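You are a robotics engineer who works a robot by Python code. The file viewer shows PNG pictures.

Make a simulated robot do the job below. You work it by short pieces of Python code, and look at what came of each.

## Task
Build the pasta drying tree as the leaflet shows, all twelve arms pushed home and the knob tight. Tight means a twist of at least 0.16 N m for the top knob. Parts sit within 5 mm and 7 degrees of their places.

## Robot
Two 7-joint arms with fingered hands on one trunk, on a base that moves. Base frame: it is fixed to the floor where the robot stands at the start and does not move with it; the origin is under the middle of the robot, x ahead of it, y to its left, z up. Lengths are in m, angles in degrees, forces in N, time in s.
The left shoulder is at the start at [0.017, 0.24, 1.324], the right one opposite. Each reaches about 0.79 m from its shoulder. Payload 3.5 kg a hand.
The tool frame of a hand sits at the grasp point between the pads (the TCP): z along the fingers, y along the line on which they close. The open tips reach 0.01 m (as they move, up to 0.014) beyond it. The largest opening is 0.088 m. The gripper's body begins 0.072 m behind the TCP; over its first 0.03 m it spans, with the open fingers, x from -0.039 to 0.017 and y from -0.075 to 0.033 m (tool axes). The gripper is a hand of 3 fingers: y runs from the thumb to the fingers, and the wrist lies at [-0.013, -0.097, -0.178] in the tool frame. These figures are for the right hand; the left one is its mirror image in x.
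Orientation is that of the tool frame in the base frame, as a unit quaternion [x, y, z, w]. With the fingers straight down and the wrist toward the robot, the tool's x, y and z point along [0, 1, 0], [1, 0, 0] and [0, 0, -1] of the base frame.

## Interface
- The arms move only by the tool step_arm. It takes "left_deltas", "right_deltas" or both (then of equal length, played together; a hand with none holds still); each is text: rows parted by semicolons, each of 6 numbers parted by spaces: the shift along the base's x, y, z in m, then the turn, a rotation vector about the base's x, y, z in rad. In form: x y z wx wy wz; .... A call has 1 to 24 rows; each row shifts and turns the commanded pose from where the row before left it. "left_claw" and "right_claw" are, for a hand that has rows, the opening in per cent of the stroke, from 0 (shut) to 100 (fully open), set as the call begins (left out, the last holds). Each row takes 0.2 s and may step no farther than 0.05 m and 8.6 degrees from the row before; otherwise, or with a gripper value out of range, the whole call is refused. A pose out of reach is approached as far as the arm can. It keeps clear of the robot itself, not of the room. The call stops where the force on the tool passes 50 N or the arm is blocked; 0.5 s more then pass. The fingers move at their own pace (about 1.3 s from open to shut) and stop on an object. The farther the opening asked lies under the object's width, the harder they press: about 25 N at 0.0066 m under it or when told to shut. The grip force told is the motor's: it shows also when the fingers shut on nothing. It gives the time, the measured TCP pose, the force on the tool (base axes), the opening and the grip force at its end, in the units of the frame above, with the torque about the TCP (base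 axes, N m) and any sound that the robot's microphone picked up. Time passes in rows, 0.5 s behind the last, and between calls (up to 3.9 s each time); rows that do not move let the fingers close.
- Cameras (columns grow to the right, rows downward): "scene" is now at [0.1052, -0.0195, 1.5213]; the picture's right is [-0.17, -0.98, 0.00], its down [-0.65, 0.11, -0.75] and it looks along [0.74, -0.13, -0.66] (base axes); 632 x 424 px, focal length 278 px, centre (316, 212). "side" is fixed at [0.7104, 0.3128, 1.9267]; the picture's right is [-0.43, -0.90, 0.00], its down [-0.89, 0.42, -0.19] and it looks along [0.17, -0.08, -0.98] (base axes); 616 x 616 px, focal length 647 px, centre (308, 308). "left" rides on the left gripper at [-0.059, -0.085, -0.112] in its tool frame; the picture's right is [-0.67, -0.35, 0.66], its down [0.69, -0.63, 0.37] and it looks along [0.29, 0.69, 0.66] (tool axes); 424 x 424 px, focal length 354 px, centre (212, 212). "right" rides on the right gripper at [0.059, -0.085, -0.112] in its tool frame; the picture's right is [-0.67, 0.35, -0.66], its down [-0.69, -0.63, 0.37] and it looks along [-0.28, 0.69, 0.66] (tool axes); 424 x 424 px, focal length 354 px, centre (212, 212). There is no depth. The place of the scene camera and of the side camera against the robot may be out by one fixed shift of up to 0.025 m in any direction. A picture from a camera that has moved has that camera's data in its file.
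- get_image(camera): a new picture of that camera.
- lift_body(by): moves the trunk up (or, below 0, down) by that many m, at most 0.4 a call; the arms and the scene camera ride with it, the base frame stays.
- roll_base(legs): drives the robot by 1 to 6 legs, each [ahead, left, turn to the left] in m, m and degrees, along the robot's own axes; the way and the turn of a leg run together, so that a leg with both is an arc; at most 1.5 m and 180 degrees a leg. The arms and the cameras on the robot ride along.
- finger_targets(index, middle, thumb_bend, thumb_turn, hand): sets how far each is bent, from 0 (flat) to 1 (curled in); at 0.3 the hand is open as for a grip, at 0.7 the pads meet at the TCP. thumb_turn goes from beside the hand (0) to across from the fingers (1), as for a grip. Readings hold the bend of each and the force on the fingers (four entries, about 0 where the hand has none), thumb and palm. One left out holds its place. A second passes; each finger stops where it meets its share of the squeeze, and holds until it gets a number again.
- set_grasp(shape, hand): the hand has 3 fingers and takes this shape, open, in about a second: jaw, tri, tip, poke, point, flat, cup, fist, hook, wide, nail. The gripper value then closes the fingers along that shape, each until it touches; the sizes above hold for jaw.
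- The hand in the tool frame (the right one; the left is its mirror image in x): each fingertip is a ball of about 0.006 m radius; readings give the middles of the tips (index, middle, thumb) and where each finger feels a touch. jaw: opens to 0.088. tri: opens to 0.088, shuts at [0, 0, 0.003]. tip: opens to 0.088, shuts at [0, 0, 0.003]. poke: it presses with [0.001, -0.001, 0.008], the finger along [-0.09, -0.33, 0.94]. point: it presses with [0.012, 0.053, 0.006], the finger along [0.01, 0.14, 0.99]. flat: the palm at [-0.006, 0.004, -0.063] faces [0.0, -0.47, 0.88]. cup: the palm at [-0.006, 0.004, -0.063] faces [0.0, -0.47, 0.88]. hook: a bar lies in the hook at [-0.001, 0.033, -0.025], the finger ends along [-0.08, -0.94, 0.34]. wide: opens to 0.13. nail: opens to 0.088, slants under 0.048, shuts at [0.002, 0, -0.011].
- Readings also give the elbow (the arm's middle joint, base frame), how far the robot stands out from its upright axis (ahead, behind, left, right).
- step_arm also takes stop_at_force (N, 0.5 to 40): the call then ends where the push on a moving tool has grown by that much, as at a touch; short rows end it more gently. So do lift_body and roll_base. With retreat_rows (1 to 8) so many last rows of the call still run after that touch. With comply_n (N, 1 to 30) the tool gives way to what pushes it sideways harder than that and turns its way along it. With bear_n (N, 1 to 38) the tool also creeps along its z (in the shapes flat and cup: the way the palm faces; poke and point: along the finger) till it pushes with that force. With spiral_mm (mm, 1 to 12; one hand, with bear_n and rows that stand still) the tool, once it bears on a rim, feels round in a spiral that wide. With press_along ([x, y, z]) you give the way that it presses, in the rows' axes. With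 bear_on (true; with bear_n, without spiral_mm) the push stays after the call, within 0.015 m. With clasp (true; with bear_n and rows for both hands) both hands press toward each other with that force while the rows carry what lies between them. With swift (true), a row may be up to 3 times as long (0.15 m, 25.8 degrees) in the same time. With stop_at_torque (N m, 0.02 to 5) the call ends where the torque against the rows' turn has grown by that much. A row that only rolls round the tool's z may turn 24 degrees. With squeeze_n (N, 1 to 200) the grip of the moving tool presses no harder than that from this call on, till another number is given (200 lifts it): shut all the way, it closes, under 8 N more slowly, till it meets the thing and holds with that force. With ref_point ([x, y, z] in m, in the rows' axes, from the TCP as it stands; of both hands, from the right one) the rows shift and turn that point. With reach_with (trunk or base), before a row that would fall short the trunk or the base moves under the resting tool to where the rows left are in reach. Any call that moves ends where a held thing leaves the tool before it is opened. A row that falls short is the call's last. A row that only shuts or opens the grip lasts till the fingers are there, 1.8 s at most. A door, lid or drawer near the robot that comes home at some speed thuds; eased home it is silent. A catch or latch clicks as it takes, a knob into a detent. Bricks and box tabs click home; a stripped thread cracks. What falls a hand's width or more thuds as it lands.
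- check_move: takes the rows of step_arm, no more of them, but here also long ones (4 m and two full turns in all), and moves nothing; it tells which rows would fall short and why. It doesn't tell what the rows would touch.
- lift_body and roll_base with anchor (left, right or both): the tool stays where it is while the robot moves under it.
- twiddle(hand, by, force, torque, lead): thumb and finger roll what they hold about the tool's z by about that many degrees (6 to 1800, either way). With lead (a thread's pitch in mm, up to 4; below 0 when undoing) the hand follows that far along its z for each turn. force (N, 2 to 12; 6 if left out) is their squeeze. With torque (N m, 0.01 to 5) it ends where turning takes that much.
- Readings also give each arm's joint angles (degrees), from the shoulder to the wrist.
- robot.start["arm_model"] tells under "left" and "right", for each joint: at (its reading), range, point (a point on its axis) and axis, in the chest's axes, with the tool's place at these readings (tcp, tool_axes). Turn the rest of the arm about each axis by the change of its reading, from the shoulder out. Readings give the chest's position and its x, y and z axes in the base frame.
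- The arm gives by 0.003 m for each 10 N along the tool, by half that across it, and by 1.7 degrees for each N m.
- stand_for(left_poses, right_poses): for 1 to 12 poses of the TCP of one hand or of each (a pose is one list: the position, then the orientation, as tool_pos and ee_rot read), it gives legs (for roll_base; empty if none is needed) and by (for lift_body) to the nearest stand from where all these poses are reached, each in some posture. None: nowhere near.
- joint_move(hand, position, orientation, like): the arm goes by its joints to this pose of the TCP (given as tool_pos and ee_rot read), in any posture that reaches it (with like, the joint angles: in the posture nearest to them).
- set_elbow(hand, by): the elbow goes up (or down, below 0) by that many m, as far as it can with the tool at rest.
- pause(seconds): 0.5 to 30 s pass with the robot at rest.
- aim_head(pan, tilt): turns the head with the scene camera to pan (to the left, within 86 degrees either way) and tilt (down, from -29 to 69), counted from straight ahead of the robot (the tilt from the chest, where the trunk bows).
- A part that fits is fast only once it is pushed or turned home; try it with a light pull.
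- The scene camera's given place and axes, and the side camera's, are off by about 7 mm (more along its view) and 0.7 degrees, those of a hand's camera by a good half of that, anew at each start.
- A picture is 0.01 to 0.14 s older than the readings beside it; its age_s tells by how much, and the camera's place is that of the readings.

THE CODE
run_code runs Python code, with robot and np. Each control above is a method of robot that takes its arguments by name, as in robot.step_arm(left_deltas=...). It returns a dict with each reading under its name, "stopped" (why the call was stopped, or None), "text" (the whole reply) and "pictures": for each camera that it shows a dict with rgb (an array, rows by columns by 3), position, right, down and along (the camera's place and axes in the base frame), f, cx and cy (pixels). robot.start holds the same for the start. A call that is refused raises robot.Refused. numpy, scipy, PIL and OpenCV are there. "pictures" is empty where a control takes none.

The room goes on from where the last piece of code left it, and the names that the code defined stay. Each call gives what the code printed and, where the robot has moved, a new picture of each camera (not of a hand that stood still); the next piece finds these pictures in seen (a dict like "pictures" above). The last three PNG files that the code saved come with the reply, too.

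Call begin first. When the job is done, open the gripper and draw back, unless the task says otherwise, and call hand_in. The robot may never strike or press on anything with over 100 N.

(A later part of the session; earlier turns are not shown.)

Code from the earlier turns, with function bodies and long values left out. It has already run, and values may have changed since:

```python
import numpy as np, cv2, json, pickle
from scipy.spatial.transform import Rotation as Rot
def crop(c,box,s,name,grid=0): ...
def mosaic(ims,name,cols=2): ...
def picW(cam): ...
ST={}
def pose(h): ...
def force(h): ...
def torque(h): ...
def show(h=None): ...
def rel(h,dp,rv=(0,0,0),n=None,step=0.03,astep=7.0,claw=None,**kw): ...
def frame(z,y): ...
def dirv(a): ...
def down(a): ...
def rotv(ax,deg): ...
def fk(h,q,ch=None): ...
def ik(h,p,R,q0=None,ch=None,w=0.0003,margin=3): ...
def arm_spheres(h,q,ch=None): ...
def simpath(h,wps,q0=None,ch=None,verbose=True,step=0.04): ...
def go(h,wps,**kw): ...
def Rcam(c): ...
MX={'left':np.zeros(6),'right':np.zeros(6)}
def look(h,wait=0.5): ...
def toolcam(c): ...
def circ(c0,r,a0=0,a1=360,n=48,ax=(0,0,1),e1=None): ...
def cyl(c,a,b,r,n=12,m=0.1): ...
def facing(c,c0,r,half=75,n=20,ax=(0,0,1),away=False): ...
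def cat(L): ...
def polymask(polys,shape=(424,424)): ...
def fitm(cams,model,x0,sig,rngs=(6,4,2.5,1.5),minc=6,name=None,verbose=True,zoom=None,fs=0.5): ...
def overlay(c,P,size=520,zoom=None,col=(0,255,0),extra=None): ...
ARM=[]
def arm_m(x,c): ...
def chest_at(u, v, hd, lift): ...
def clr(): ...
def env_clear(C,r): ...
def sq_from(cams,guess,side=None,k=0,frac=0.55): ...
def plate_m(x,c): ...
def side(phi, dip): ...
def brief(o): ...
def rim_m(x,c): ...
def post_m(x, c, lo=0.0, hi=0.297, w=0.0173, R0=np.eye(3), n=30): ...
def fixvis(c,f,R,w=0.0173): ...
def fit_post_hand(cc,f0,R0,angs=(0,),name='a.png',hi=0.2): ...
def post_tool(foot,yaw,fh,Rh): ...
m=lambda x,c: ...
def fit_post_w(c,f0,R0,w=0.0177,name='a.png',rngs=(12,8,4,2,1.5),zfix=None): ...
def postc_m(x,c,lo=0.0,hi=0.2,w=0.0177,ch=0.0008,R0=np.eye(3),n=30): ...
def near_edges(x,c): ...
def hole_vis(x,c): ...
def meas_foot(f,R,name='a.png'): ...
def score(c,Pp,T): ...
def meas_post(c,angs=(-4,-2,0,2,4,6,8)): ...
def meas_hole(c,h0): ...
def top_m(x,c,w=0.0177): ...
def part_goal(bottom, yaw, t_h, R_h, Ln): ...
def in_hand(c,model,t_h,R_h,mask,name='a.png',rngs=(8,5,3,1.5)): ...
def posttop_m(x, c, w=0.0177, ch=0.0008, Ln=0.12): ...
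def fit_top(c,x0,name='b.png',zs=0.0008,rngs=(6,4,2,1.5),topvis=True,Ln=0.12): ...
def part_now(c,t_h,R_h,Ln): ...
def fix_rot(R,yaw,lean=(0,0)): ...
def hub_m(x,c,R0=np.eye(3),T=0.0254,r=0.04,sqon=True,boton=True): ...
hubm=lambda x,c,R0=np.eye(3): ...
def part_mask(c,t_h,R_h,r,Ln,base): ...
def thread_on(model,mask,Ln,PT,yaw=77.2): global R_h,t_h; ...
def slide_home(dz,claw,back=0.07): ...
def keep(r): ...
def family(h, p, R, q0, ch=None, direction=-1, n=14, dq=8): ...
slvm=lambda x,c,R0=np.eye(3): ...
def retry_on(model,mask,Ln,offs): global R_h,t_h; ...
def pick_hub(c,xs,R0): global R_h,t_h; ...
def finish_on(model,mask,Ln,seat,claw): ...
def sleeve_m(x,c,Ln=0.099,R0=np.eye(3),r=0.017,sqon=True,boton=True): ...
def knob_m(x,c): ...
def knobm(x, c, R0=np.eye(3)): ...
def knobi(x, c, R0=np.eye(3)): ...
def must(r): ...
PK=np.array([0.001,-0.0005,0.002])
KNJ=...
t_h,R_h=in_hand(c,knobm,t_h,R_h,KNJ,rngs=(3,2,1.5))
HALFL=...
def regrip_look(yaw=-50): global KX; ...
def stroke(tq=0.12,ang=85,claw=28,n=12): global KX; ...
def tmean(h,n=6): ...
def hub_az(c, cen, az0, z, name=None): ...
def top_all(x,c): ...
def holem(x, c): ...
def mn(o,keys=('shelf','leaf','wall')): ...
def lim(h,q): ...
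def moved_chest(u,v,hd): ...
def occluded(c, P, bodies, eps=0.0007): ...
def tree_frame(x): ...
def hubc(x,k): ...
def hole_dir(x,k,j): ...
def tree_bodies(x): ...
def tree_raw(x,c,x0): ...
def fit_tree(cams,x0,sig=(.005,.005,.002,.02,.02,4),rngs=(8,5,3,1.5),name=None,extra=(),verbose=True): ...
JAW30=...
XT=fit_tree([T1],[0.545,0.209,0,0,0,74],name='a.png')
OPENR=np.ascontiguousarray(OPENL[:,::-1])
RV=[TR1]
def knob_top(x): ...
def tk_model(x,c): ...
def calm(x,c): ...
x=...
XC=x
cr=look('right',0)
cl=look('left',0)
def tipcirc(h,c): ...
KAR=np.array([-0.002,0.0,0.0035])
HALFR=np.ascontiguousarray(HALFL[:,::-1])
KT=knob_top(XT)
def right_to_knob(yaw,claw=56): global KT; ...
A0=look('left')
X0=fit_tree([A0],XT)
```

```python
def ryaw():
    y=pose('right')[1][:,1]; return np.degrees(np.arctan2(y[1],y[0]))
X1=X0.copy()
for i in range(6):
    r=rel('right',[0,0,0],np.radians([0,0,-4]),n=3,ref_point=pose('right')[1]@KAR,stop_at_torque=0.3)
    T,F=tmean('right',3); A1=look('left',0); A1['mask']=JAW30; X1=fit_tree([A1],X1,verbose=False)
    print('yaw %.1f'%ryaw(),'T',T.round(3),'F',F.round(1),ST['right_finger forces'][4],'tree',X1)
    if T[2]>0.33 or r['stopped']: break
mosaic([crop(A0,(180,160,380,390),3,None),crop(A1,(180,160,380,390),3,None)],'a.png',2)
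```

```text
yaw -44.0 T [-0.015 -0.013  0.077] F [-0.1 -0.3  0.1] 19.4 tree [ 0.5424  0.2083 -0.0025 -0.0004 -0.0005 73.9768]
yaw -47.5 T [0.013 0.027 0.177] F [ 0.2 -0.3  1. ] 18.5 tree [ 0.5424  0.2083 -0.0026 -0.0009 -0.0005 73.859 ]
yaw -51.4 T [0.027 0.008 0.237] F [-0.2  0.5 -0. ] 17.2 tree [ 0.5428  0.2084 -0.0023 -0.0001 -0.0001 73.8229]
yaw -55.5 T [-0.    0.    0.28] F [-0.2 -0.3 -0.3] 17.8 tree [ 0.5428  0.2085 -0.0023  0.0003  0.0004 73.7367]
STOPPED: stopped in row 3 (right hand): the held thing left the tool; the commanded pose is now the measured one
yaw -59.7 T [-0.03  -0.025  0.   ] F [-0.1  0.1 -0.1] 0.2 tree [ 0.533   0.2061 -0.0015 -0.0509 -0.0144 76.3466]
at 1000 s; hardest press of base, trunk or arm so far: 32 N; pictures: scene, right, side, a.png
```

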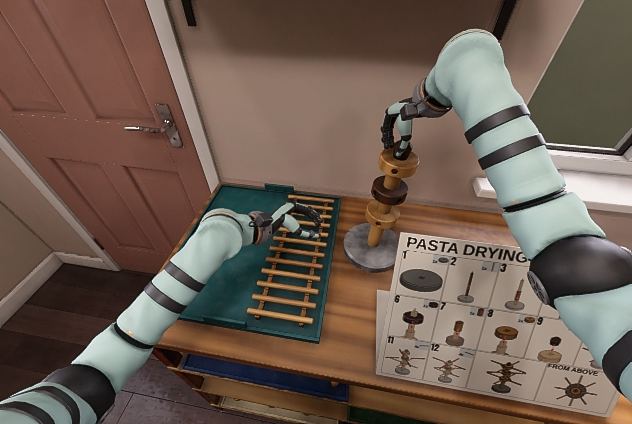

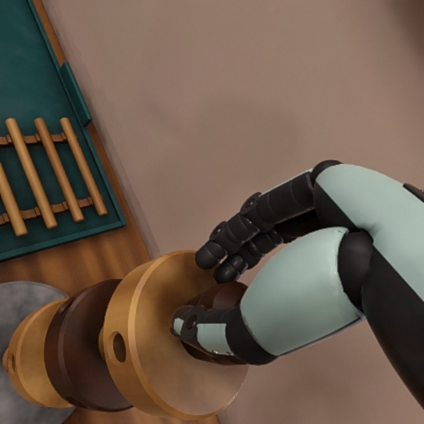

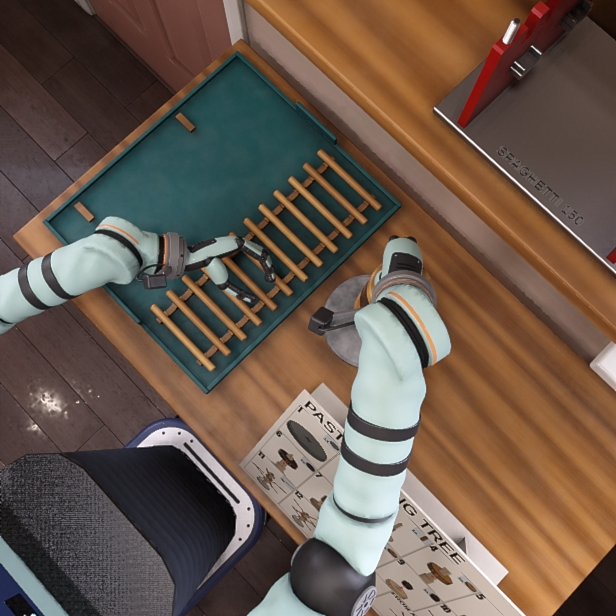

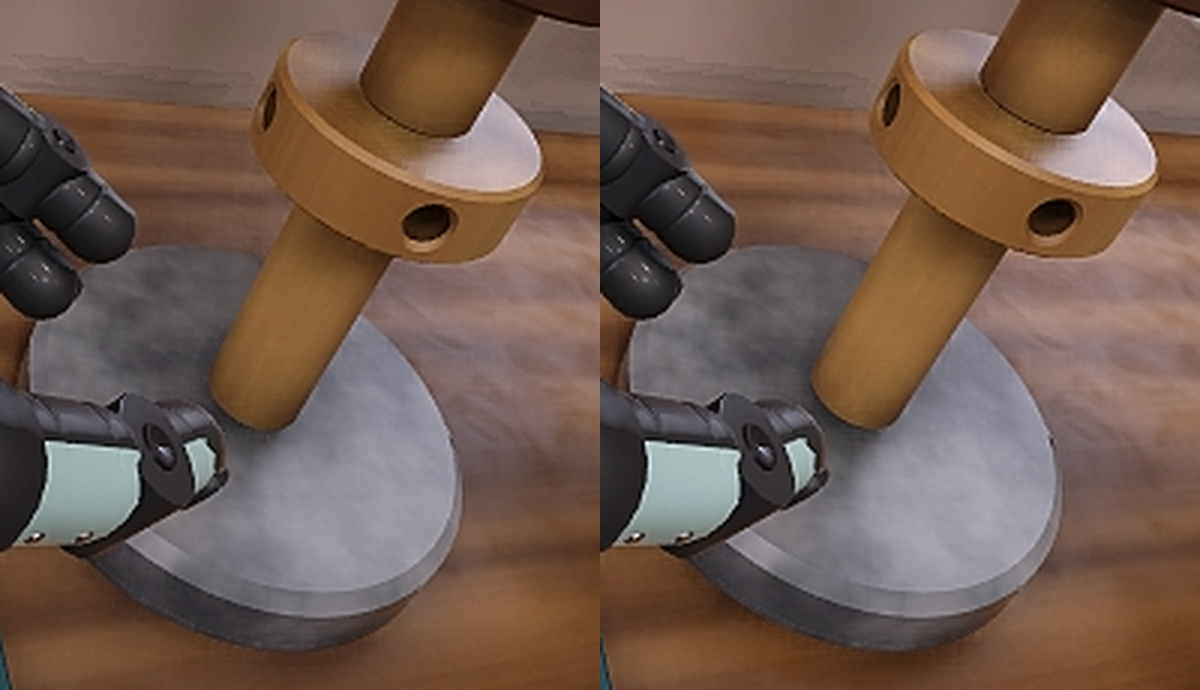

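```python
must(rel('right',[0,0,0],n=5,claw=100,stop_at_force=3))
must(rel('right',[0,0,0.03],n=4,stop_at_force=3)); show('right')
A1=look('left'); A1['mask']=JAW30; X1=fit_tree([A1],X1,name='a.png'); print(knob_top(X1))
cr=look('right',0); cr['mask']=OPENR; XR=fit_tree([cr],X1,name='b.png',sig=(.005,.005,.002,.004,.004,2))
```

```text
right p [0.5473 0.2111 1.178 ] y [ 0.505 -0.863 -0.004] z [-0.     0.004 -1.   ] F [-0.9  0.   0.9] T [-0.06 -0.03 -0.02] open 0.0808 grip 0.1 q [73.7, 12.7, -14.5, 66.4, 70.5, -110.8, 40.8]
fit [ 0.5423  0.2087 -0.0022 -0.0008  0.0002 76.5194] sd [0.0003 0.0003 0.0002 0.0021 0.0023 0.2214] n 156 med|r| 0.23 inl 0.89
[0.5422 0.2087 1.155 ]
fit [ 0.5432  0.2087 -0.0021  0.0011  0.0065 76.5194] sd [0.0001 0.0001 0.0004 0.0012 0.0013 2.    ] n 91 med|r| 0.18 inl 0.85
at 1009 s; hardest press of base, trunk or arm so far: 32 N; pictures: scene, right, side, a.png, b.png
```

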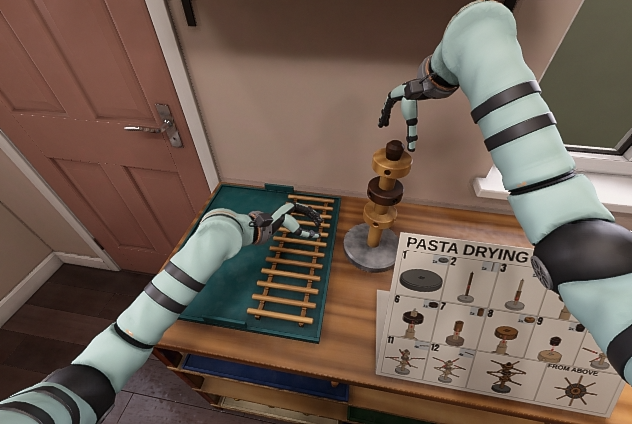

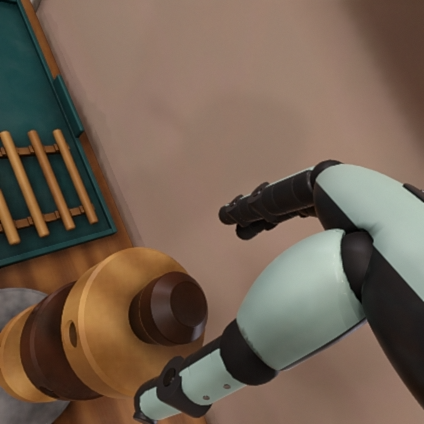

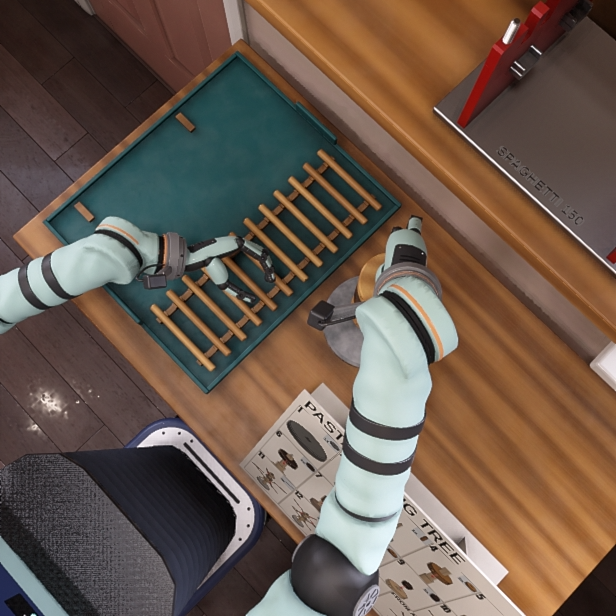

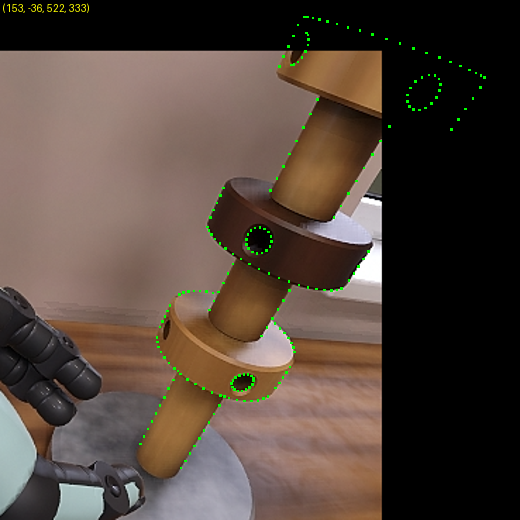

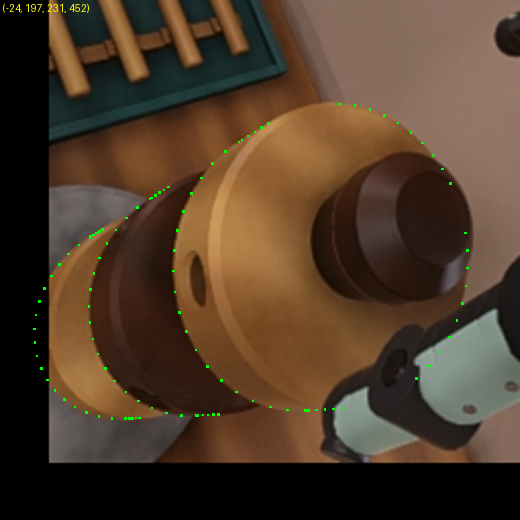

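```python
print(ST['right_fingertips'])
PADR=np.array([-0.001,-0.0003,0.003])
HUBC=hubc(XR,2); print(HUBC)
Rr=down(-58.5)
must(go('right',[(HUBC-Rr@PADR+[0,0,0.03],Rr)]))
cr=look('right'); cr['mask']=OPENR; XR=fit_tree([cr],XR,name='b.png',sig=(.005,.005,.001,.002,.002,2)); HUBC=hubc(XR,2); print(HUBC)
d=HUBC-(cr['tp']+cr['tR']@PADR); print(d)
must(rel('right',d*[1,1,0]+[0,0,-0.008],n=2)); must(rel('right',[0,0,d[2]+0.008],n=8,stop_at_force=2)); show('right')
must(rel('right',[0,0,0],n=4,claw=86)); print(ST['right_opening'],ST['right_finger forces'])
must(rel('right',[0,0,0],n=4,claw=76)); print(ST['right_opening'],ST['right_finger forces'],ST.get('right_touch')); show('right'); clr()
```

```text
[[0.0052, 0.048, 0.0033], [-0.0081, 0.0503, 0.0036], [0.0002, -0.0496, 0.0013]]
[0.5432 0.2092 1.1099]
fit [ 0.5431  0.2088 -0.0028  0.0011  0.0048 77.3568] sd [0.0001 0.0001 0.0003 0.0009 0.0011 0.2225] n 101 med|r| 0.22 inl 0.89
[0.5432 0.2092 1.1092]
[ 0.0001 -0.0002 -0.0298]
right p [0.5434 0.2095 1.1125] y [ 0.522 -0.853  0.003] z [ 0.002 -0.002 -1.   ] F [0.  0.  1.3] T [ 0.01 -0.    0.01] open 0.0807 grip 0.0 q [66.2, 12.4, -17.0, 68.1, 65.3, -102.0, 34.8]
0.0778 [7.8, 1.0, 0.0, 0.0, 9.6, 0.0]
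0.0742 [22.2, 6.7, 0.0, 0.0, 29.0, 0.0] [[0.0059, 0.0392, -0.0112], [-0.0087, 0.04, 0.0042], [0.0005, -0.0385, -0.0069]]
right p [0.5441 0.2095 1.1131] y [ 0.522 -0.853  0.003] z [ 0.002 -0.002 -1.   ] F [0.3 0.8 1.8] T [-0.01 -0.01  0.01] open 0.0742 grip 25.8 q [66.2, 12.4, -17.0, 68.1, 65.4, -102.0, 34.8]
left {'counter': 0.163, 'wall': 0.289, 'shelf': 0.335, 'leaf': 0.153, 'tray': 0.133, 'post': 0.088} elbow [0.94 0.69 1.01]
right {'counter': 0.282, 'wall': 0.185, 'shelf': 0.086, 'leaf': 0.086, 'tray': 0.259, 'post': -0.016} elbow [0.35 0.51 1.16]
at 1018 s; hardest press of base, trunk or arm so far: 32 N; pictures: scene, right, side, b.png
```

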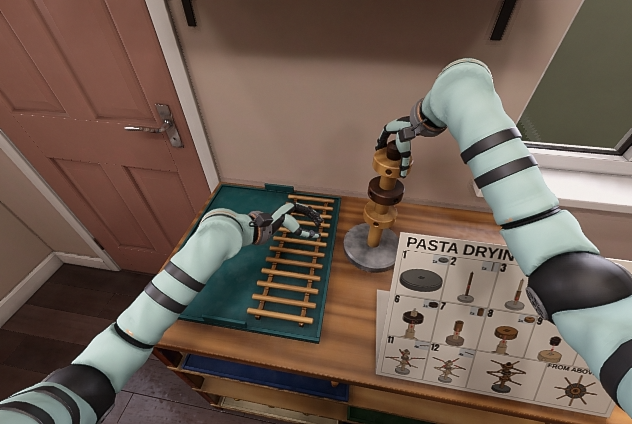

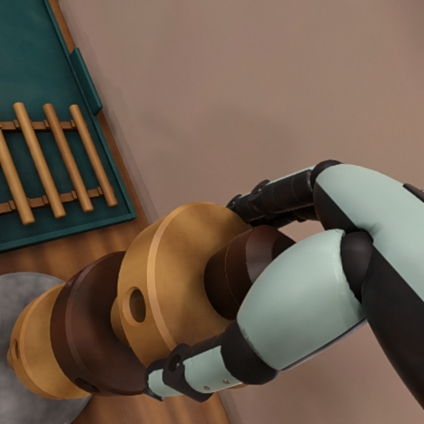

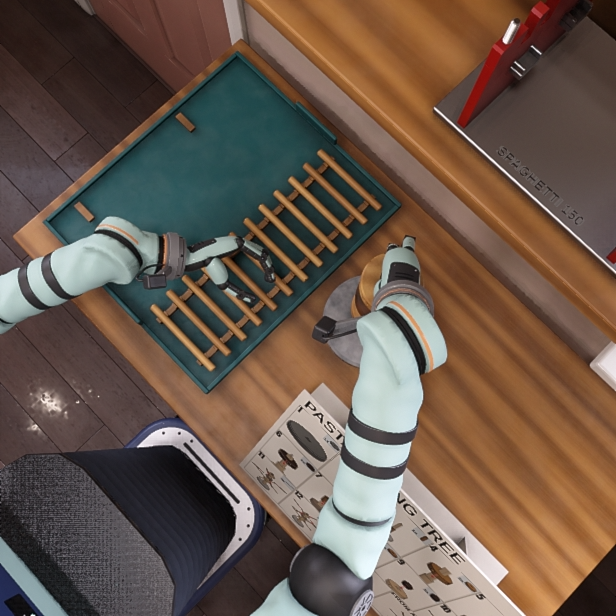

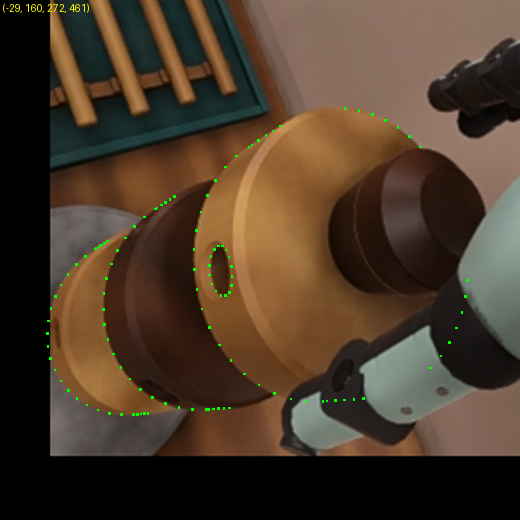

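```python
XA=X1.copy()
for ang in (8,12,20):
    y0=ryaw()
    r=rel('right',[0,0,0],np.radians([0,0,-ang]),n=max(3,ang//3),ref_point=pose('right')[1]@PADR,stop_at_torque=1.0)
    A1=look('left'); T=torque('right'); F=force('right'); A1['mask']=JAW30; g=XA.copy(); g[5]+=(ryaw()-y0)*(0.5 if ang==8 else 1); XA=fit_tree([A1],g,verbose=False,name='a.png')
    print('yaw %.1f'%ryaw(),'T',T.round(3),'F',F.round(1),ST['right_finger forces'],'tree',XA)
    if r['stopped']: break
```

```text
yaw -66.1 T [-0.089 -0.076  0.06 ] F [1.2 0.9 2.1] [21.9, 7.4, 0.0, 0.0, 28.8, 0.0] tree [ 0.5412  0.2076 -0.0021 -0.0069 -0.0044 74.4072]
yaw -77.3 T [-0.035  0.022  0.6  ] F [ 1.7 -0.6  1.5] [21.2, 8.2, 0.0, 0.0, 26.6, 0.0] tree [ 0.5401  0.2073 -0.0021 -0.0068  0.0015 67.8185]
yaw -98.3 T [-0.022 -0.003  0.05 ] F [ 3.2 -1.6  1.8] [0.0, 3.1, 0.0, 0.0, 0.6, 0.1] tree [ 0.5324  0.2039 -0.0065 -0.06   -0.0668 38.7511]
at 1024 s; hardest press of base, trunk or arm so far: 32 N; pictures: scene, right, side, a.png
```

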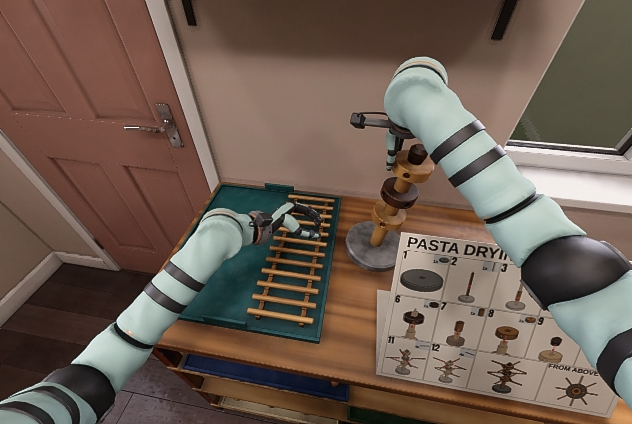

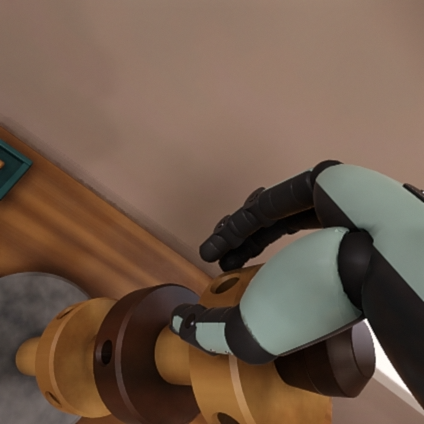

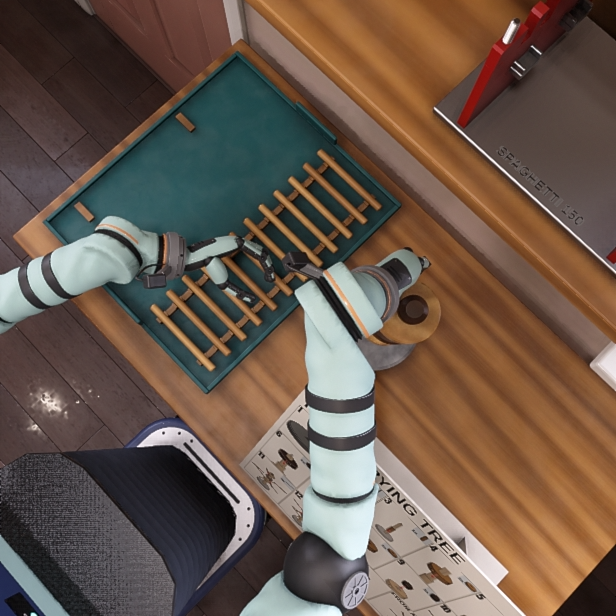

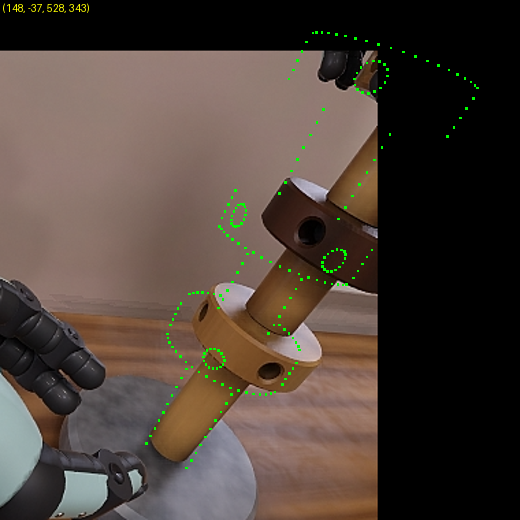

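```python
show('right'); print({k:v for k,v in ST.items() if k.startswith('right')})
S=picW('side'); crop(S,(300,220,480,400),5,'a.png',grid=20)
```

```text
right p [0.5445 0.2069 1.1132] y [-0.144 -0.99   0.004] z [-0.005 -0.003 -1.   ] F [ 3.2 -1.6  1.8] T [-0.02 -0.    0.05] open 0.0284 grip 0.2 q [70.7, 11.9, -29.6, 68.2, 56.2, -115.1, 86.2]
{'right_tool_pos': [0.8431, 0.1468, 1.1132], 'right_ee_rot': [0.996, 0.09, -0.002, 0.002], 'right_wrist_force': [3.5, -0.5, 1.8], 'right_mean force': [3.26, -1.11, 0.81], 'right_wrist_torque': [-0.02, -0.01, 0.05], 'right_opening': 0.0284, 'right_grasp_force': 0.2, 'right_shape': 'jaw', 'right_bend': [0.57, 0.53, 0.6, 1.0], 'right_finger forces': [0.0, 3.1, 0.0, 0.0, 0.6, 0.1], 'right_fingertips': [[0.0053, 0.0208, 0.0018], [-0.0087, 0.0238, 0.004], [0.0006, -0.017, 0.0019]], 'right_touch': [None, [-0.0124, 0.0227, 0.004], [-0.0039, -0.0155, 0.0007]], 'right_joint angles': [70.7, 11.9, -29.6, 68.2, 56.2, -115.1, 86.2], 'right_elbow': [0.5765, 0.3681, 1.1773]}
at 1024 s; hardest press of base, trunk or arm so far: 32 N; pictures: a.png
```

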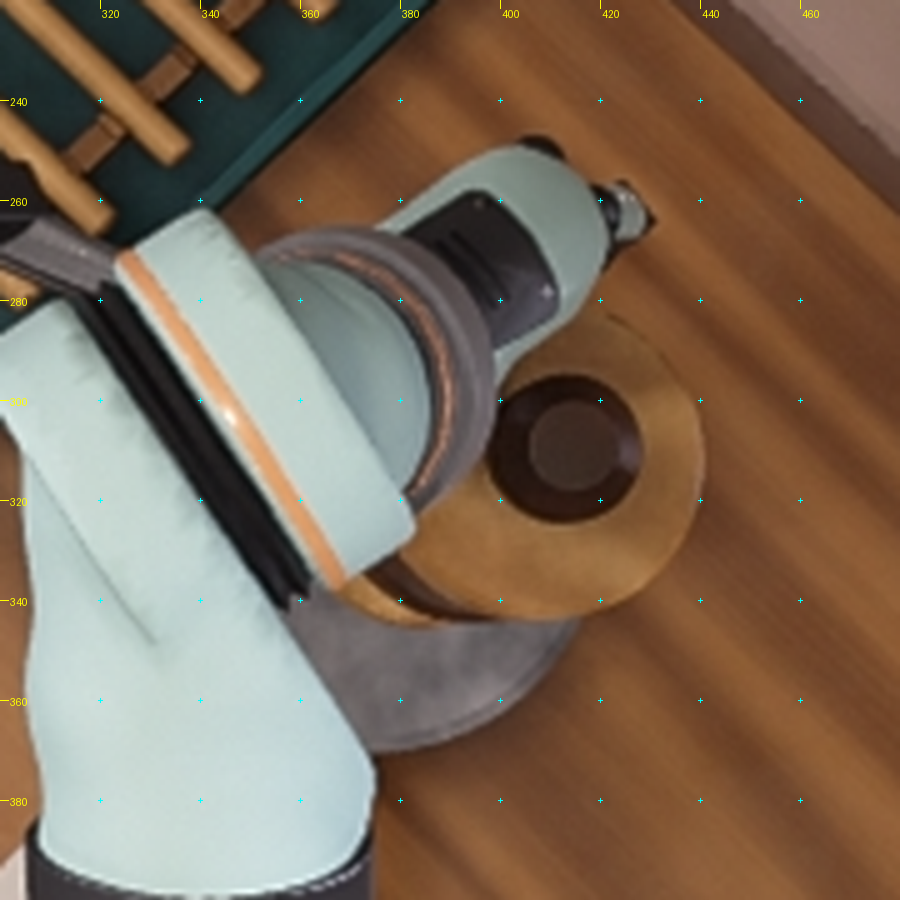

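```python
for i in range(5):
    r=rel('right',[0.011,-0.001,0],n=5); print(force('right').round(1),ST['right_finger forces'],ST['right_opening'])
    if r['stopped']: break
show('right')
A1=look('left',1.5); A1['mask']=JAW30; XA=fit_tree([A1],[0.54,0.207,-0.002,0,0,62],name='a.png',sig=(.006,.006,.002,.02,.02,8),rngs=(12,8,4,2,1.5))
```

```text
[ 1.6 -1.5  0.3] [0.0, 2.4, 0.0, 0.0, 0.7, 0.0] 0.0288
[ 2.2 -0.9 -0.5] [0.0, 2.7, 0.0, 0.1, 0.3, 0.1] 0.0287
STOPPED: stopped in row 4 (right hand): the held thing left the tool; the commanded pose is now the measured one
[ 0.3 -0.5 -0.8] [0.1, 0.1, 0.0, 0.0, 0.0, 0.0] 0.0628
right p [0.5708 0.2061 1.1131] y [-0.144 -0.99   0.004] z [-0.005 -0.003 -1.   ] F [ 0.3 -0.5 -0.8] T [ 0.02 -0.01  0.  ] open 0.0628 grip 0.1 q [73.6, 8.5, -30.8, 62.8, 54.3, -112.5, 86.3]
fit [ 0.5363  0.2086 -0.0023 -0.0068  0.0016 68.9196] sd [0.0004 0.0004 0.0002 0.0023 0.0023 0.2388] n 152 med|r| 0.25 inl 0.90
at 1029 s; hardest press of base, trunk or arm so far: 32 N; pictures: scene, right, side, a.png
```

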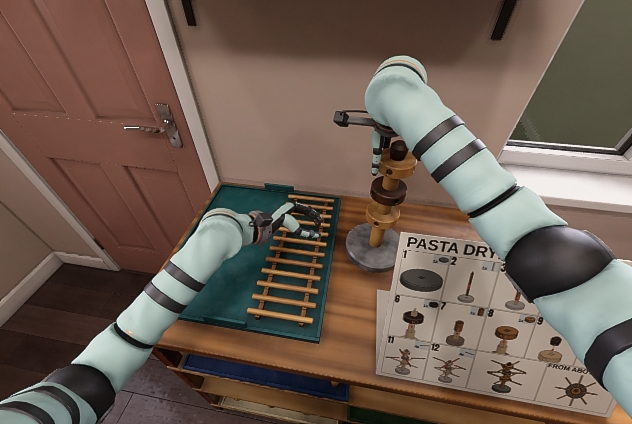

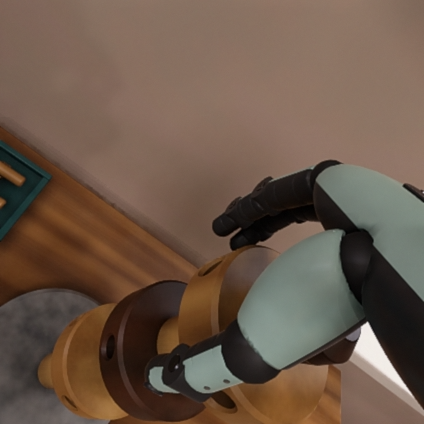

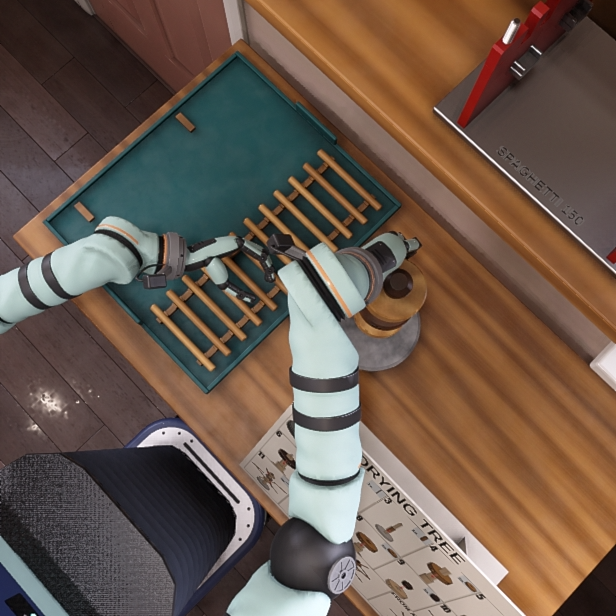

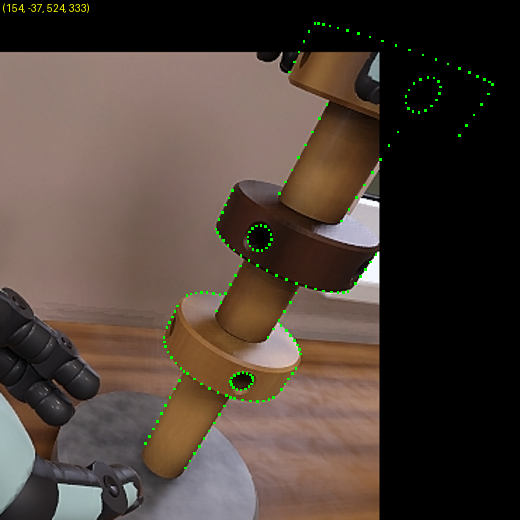

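```python
must(rel('right',[0.016,0,0],n=3,stop_at_force=3)); must(rel('right',[0,0.01,0.068],n=5,stop_at_force=3)); show('right'); clr()
def sideR(phi,dip):
    z=-dirv(phi)*np.cos(np.radians(dip))+np.array([0,0,-np.sin(np.radians(dip))]); return frame(z,dirv(phi+90))
HUBC=hubc(XA,2)
for lift in (None,-0.11):
    ch=None if lift is None else chest_at(0.578,0.827,-89.5,lift)
    for dip in (30,45):
        for phi in (100,125,145,170,190,205):
            q,e,ea=ik('right',HUBC,sideR(phi,dip),[50,30,-30,90,50,-90,60],ch); o=env_clear(*arm_spheres('right',q,ch)); print(lift,dip,phi,q.round(0),'%.3f %.1f'%(e,ea),o['leaf'],o['shelf'],fk('right',q,ch)[2][3].round(2))
```

```text
right p [0.5868 0.2157 1.1814] y [-0.142 -0.99   0.004] z [-0.005 -0.003 -1.   ] F [-0.3  0.4  0.1] T [0.01 0.03 0.03] open 0.0663 grip 0.1 q [80.7, 6.1, -25.2, 61.3, 58.8, -122.9, 89.6]
left {'counter': 0.163, 'wall': 0.287, 'shelf': 0.333, 'leaf': 0.155, 'tray': 0.134, 'post': 0.09} elbow [0.94 0.69 1.01]
right {'counter': 0.345, 'wall': 0.185, 'shelf': 0.074, 'leaf': 0.131, 'tray': 0.323, 'post': 0.038} elbow [0.41 0.5  1.22]
None 30 100 [  48.   -8.  -22.   79.  -11. -108.  162.] 0.000 0.1 0.05 0.178 [0.43 0.58 1.07]
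None 30 125 [ 40.  -1. -18.  94.   1. -86. 131.] 0.000 0.0 0.043 0.191 [0.38 0.6  1.04]
None 30 145 [ 38.   5. -12.  96.  22. -74. 105.] 0.000 0.0 0.04 0.194 [0.35 0.6  1.04]
None 30 170 [ 43.  17. -12.  86.  60. -64.  75.] 0.000 0.0 0.024 0.185 [0.29 0.57 1.07]
None 30 190 [ 51.  16.  -5.  68.  89. -75.  46.] 0.000 0.0 0.017 0.17 [0.3  0.54 1.1 ]
None 30 205 [ 62.  13.   3.  45. 101. -91.  30.] 0.000 0.1 0.032 0.156 [0.33 0.51 1.15]
None 45 100 [  56.  -11.  -14.   73.   -1. -120.  156.] 0.000 0.1 0.065 0.15 [0.45 0.56 1.1 ]
None 45 125 [  48.   -2.  -16.   89.   12. -104.  128.] 0.000 0.0 0.063 0.164 [0.4  0.57 1.07]
None 45 145 [ 46.   7. -15.  92.  30. -93. 109.] 0.000 0.0 0.058 0.171 [0.35 0.56 1.07]
None 45 170 [ 50.  19. -16.  86.  58. -79.  82.] 0.000 0.0 0.049 0.163 [0.29 0.55 1.09]
None 45 190 [ 55.  20. -13.  71.  81. -80.  53.] 0.000 0.0 0.046 0.137 [0.29 0.53 1.12]
None 45 205 [ 62.  16.  -6.  54.  94. -90.  34.] 0.000 0.0 0.051 0.121 [0.32 0.51 1.15]
-0.11 30 100 [  56.  -11.  -16.   87.  -10. -117.  155.] 0.000 0.1 0.037 0.178 [0.45 0.55 1.01]
-0.11 30 125 [  49.   -4.  -13.  101.    6. -100.  128.] 0.000 0.0 0.035 0.191 [0.4  0.56 0.99]
-0.11 30 145 [ 48.   5.  -8. 103.  29. -90. 110.] 0.000 0.0 0.023 0.194 [0.36 0.56 0.98]
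-0.11 30 170 [ 51.  20. -10.  94.  63. -77.  87.] 0.000 0.0 0.005 0.185 [0.28 0.53 1.02]
-0.11 30 190 [ 57.  22.  -7.  78.  91. -80.  61.] 0.000 0.0 -0.008 0.17 [0.28 0.51 1.05]
-0.11 30 205 [ 65.  19.  -1.  59. 106. -95.  46.] 0.000 0.0 -0.008 0.156 [0.31 0.49 1.08]
-0.11 45 100 [  64.  -15.   -6.   79.   -3. -128.  150.] 0.000 0.1 0.046 0.15 [0.48 0.54 1.05]
-0.11 45 125 [  57.   -7.   -8.   94.   14. -118.  126.] 0.000 0.0 0.041 0.164 [0.43 0.54 1.02]
-0.11 45 145 [  56.    5.   -9.   98.   36. -110.  113.] 0.000 0.0 0.032 0.171 [0.37 0.53 1.02]
-0.11 45 170 [ 58.  22. -14.  92.  65. -92.  92.] 0.000 0.0 0.023 0.163 [0.29 0.51 1.05]
-0.11 45 190 [ 63.  25. -13.  79.  86. -88.  66.] 0.000 0.0 0.014 0.137 [0.28 0.5  1.07]
-0.11 45 205 [ 68.  22.  -8.  64.  99. -96.  48.] 0.000 0.0 0.016 0.121 [0.3  0.49 1.1 ]
at 1034 s; hardest press of base, trunk or arm so far: 32 N; pictures: scene, right, side
```

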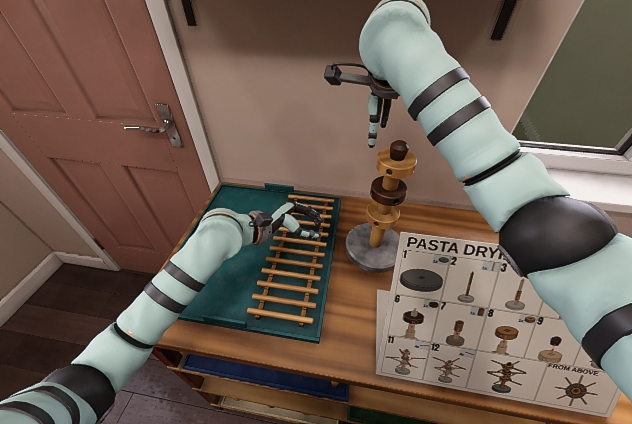

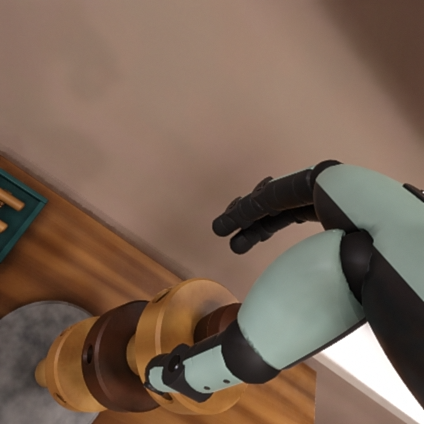

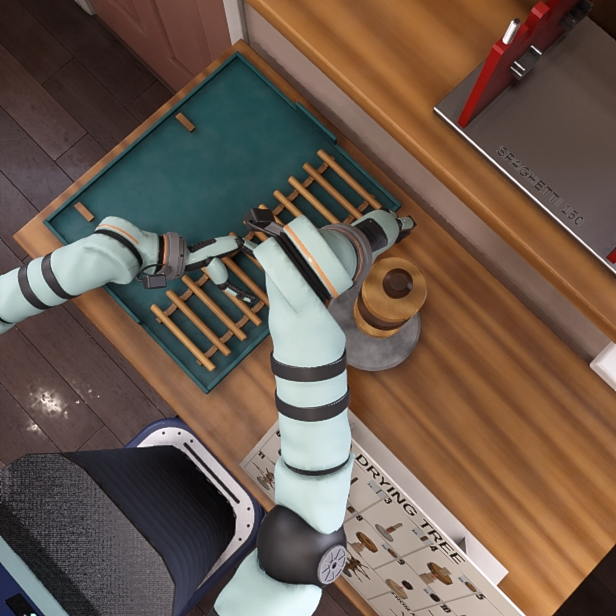

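```python
RPARK=(np.array([0.47,0.255,1.19]),sideR(160,50))
wps=[(np.array([0.55,0.25,1.20]),sideR(165,80)),RPARK]
simpath('right',wps); must(go('right',wps,claw=100)); clr()
RL_=0.15; RR_=0.006
def rodm(x,c,R0=np.eye(3),ends=(0,1)):
    R=Rot.from_rotvec(x[3:6]).as_matrix()@R0; t=np.asarray(x[:3]); a=R[:,0]
    L=[cyl(c,t+a*0.002,t+a*(RL_-0.002),RR_,30,0.02)]
    for e in ends:
        p=t+a*RL_*e; o=a*(1 if e else -1)
        # the part of the end that makes the outline
        w=c['position']-p
        if w@o>0: L.append(facing(c,p,RR_-0.001,60,7,o,away=True))
        else: L.append(facing(c,p-o*0.0007,RR_-0.0004,60,7,o))
    return cat(L)
DIP=60; RP=side(0.55,DIP); OVER=0.06
k=0; tip=np.array([0.667,ARM[k][1],0.8445])
pg=tip+dirv(0.55)*OVER-RP@PK
wps=[(np.array([0.75,0.42,0.95]),RP),(pg+[0.0,0,0.035],RP)]
simpath('left',wps); must(go('left',wps,claw=28)); show('left'); clr()
c=look('left'); c['mask']=JAW30
xr=fitm([c],lambda x,c: rodm(x,c,rotv([0,0,1],0.55)),np.r_[tip,0,0,0],[.004,.004,.001,.001,.003,.01],rngs=(8,5,3,1.5),name='a.png')
```

```text
[0.55 0.25 1.2 ] [  70.    7.  -15.   83.   64. -140.  105.] err 0.000 0.0 {'counter': 0.296, 'wall': 0.221, 'shelf': 0.094, 'leaf': 0.104, 'tray': 0.347, 'post': 0.054} elbow [0.38 0.5  1.18]
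   [0.47  0.255 1.19 ] [  50.   14.   -1.  104.   62. -117.   99.] err 0.000 0.0 {'counter': 0.21, 'wall': 0.225, 'shelf': 0.112, 'leaf': 0.096, 'tray': 0.35, 'post': 0.049} elbow [0.31 0.55 1.09]
left {'counter': 0.163, 'wall': 0.289, 'shelf': 0.335, 'leaf': 0.155, 'tray': 0.133, 'post': 0.09} elbow [0.94 0.69 1.01]
right {'counter': 0.232, 'wall': 0.232, 'shelf': 0.135, 'leaf': 0.106, 'tray': 0.362, 'post': 0.061} elbow [0.26 0.55 1.11]
   [0.75 0.42 0.95] [  8.  39. -19. 123.  58. -73.  69.] err 0.000 0.0 {'counter': 0.117, 'wall': 0.323, 'shelf': 0.354, 'leaf': 0.173, 'tray': 0.083, 'post': 0.121} elbow [1.   0.75 1.03]
   [0.727 0.451 0.882] [  0.  33. -24. 119.  45. -63.  63.] err 0.000 0.0 {'counter': 0.048, 'wall': 0.42, 'shelf': 0.458, 'leaf': 0.195, 'tray': 0.014, 'post': 0.194} elbow [0.98 0.79 1.  ]
left p [0.7289 0.4539 0.8809] y [ 0.012 -1.     0.005] z [-0.504 -0.01  -0.864] F [-0.9  0.3 -0.6] T [-0.03 -0.04  0.01] open 0.025 grip 0.1 q [-0.6, 34.2, -24.1, 119.9, 44.9, -62.5, 63.6]
left {'counter': 0.051, 'wall': 0.424, 'shelf': 0.46, 'leaf': 0.197, 'tray': 0.017, 'post': 0.198} elbow [0.98 0.8  1.01]
right {'counter': 0.231, 'wall': 0.232, 'shelf': 0.137, 'leaf': 0.106, 'tray': 0.361, 'post': 0.059} elbow [0.26 0.55 1.11]
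fit [ 0.6663  0.4514  0.8421  0.     -0.     -0.0001] sd [0.0001 0.0002 0.0003 0.001  0.0029 0.0021] n 49 med|r| 0.22 inl 0.80
at 1040 s; hardest press of base, trunk or arm so far: 32 N; pictures: scene, right, left, side, a.png
```

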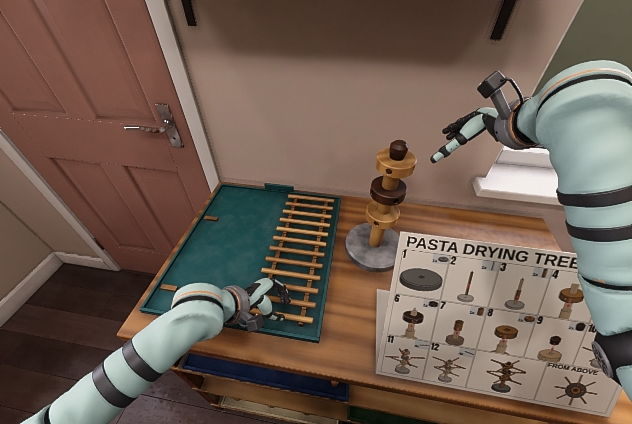

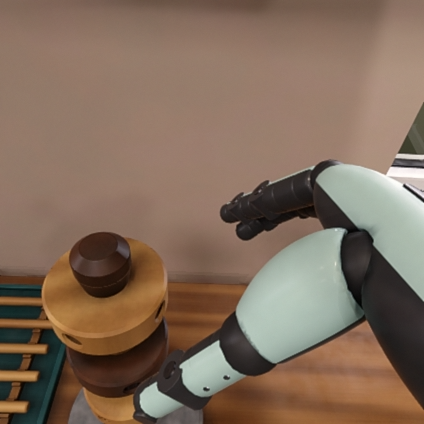

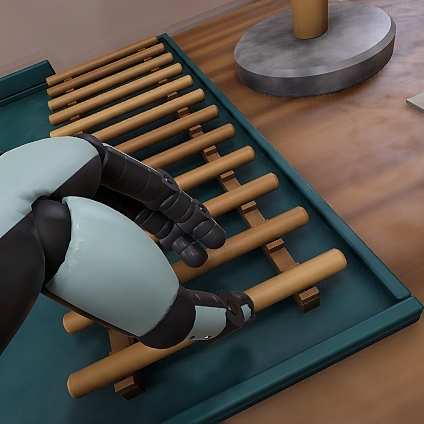

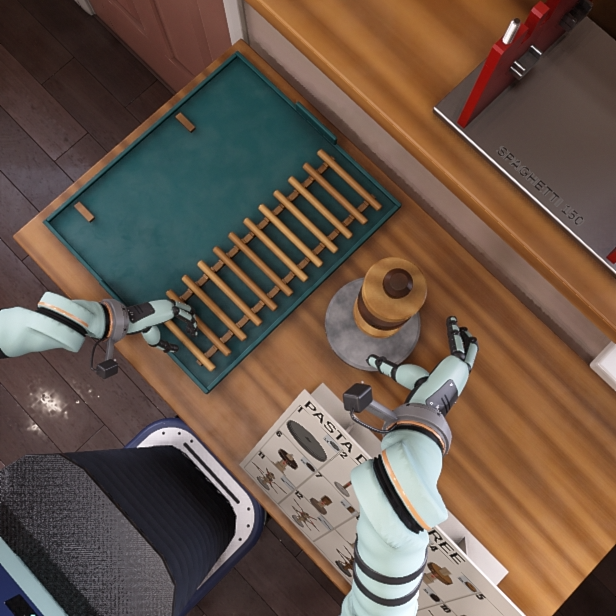

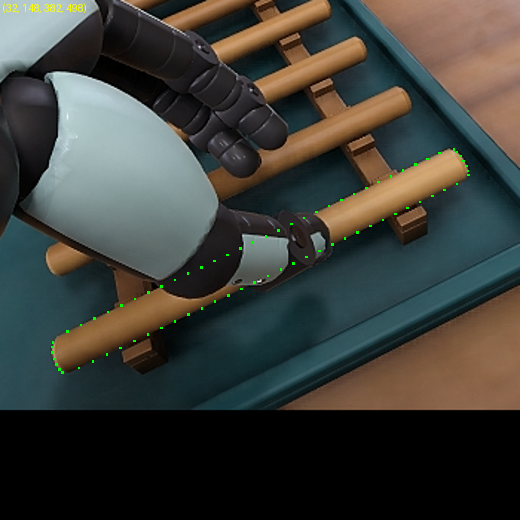

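```python
Rrod=Rot.from_rotvec(xr[3:]).as_matrix()@rotv([0,0,1],0.55)
d=xr[:3]+Rrod[:,0]*OVER-(c['tp']+c['tR']@PK); print(d)
must(rel('left',d*[1,1,0]+[0,0,-0.015],n=2)); must(rel('left',[0,0,d[2]+0.015],n=8,stop_at_force=2)); show('left')
must(rel('left',[0,0,0],n=3,claw=13)); print(ST['left_opening'],ST['left_finger forces'])
must(rel('left',[0,0,0],n=3,claw=4)); print(ST['left_opening'],ST['left_finger forces'],ST['left_fingertips'],ST.get('left_touch')); show('left')
c=look('left',0)
RODM=polymask([[(0,145),(85,128),(175,178),(215,220),(240,255),(243,300),(205,316),(195,312),(165,328),(130,328),(45,296),(0,365)]])
t_h=c['tR'].T@(xr[:3]-c['tp']); R_h=c['tR'].T@Rrod; print(t_h)
must(rel('left',[0,0,0.004],n=2))
for i in range(3):
    c=look('left',1.5); t_h,R_h=in_hand(c,rodm,t_h,R_h,RODM,rngs=(5,3,2,1.5)); print(c['tR']@R_h[:,0],ST['left_opening'],ST['left_finger forces'],ST.get('left_touch'))
```

```text
[-0.0031 -0.0025 -0.0367]
STOPPED: stopped in row 6 (left hand): the force on the tool changed by as much as was asked; the commanded pose now li
Traceback (most recent call last):
  File "code171", line 3, in <module>
    must(rel('left',d*[1,1,0]+[0,0,-0.015],n=2)); must(rel('left',[0,0,d[2]+0.015],n=8,stop_at_force=2)); show('left')
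                                                  ~~~~^^^^^^^^^^^^^^^^^^^^^^^^^^^^^^^^^^^^^^^^^^^^^^^^^^
  File "code130", line 2, in must
    assert r is not None and not r['stopped'], 'stopped or not run'
           ^^^^^^^^^^^^^^^^^^^^^^^^^^^^^^^^^^
AssertionError: stopped or not run
at 1042 s; hardest press of base, trunk or arm so far: 32 N; pictures: scene, left, side
```

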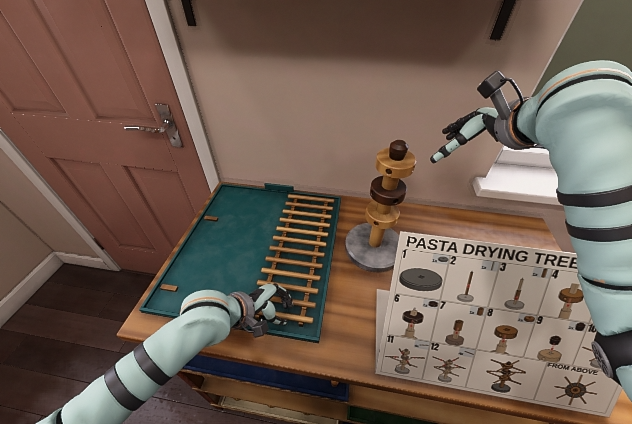

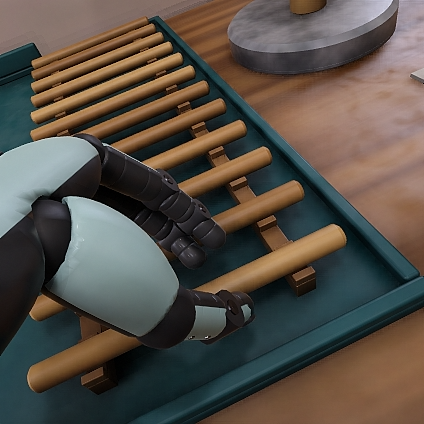

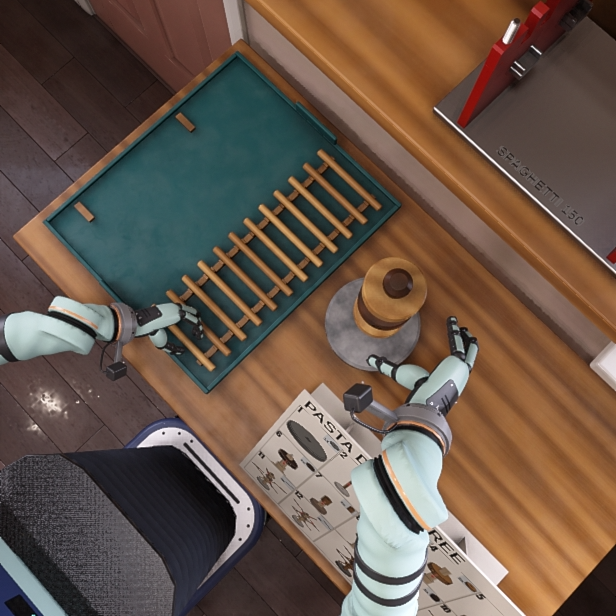

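```python
show('left'); print(ST['left_finger forces'],ST.get('left_touch'),ST['left_fingertips'])
c=look('left'); print(ST['left_mean force'],ST['left_finger forces'],ST.get('left_touch')); c['mask']=JAW30
x2=fitm([c],lambda x,c: rodm(x,c,rotv([0,0,1],0.55)),xr,[.004,.004,.001,.001,.003,.01],rngs=(8,5,3,1.5),name='a.png')
print(c['tR'].T@(x2[:3]+dirv(0.55)*OVER-c['tp']))
print([c['tp']+c['tR']@np.array(t) for t in ST['left_fingertips']])
```

```text
left p [0.7255 0.4493 0.8556] y [ 0.012 -1.     0.007] z [-0.502 -0.012 -0.865] F [0.7 0.8 2.3] T [-0.06 -0.04 -0.01] open 0.025 grip 0.0 q [-0.8, 32.6, -25.7, 114.9, 42.2, -57.3, 60.2]
[0.0, 1.9, 0.0, 0.1, 0.1, 0.0] [None, [0.0129, 0.0321, -0.0003], None] [[-0.0055, 0.0175, 0.0034], [0.009, 0.018, 0.0028], [-0.0001, -0.0184, 0.0028]]
[-0.62, 0.61, 1.5] [0.0, 2.3, 0.1, 0.1, 0.0, 0.1] [None, [0.0134, 0.0321, 0.0005], None]
fit [ 0.6657  0.4504  0.8426  0.     -0.0007  0.0013] sd [0.0002 0.0002 0.0003 0.001  0.0031 0.0023] n 53 med|r| 0.16 inl 0.81
[ 0.0066 -0.001   0.0113]
[array([0.7194, 0.4325, 0.8557]), array([0.7323, 0.4321, 0.8489]), array([0.7239, 0.4684, 0.8533])]
at 1043 s; hardest press of base, trunk or arm so far: 32 N; pictures: scene, side, a.png
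```

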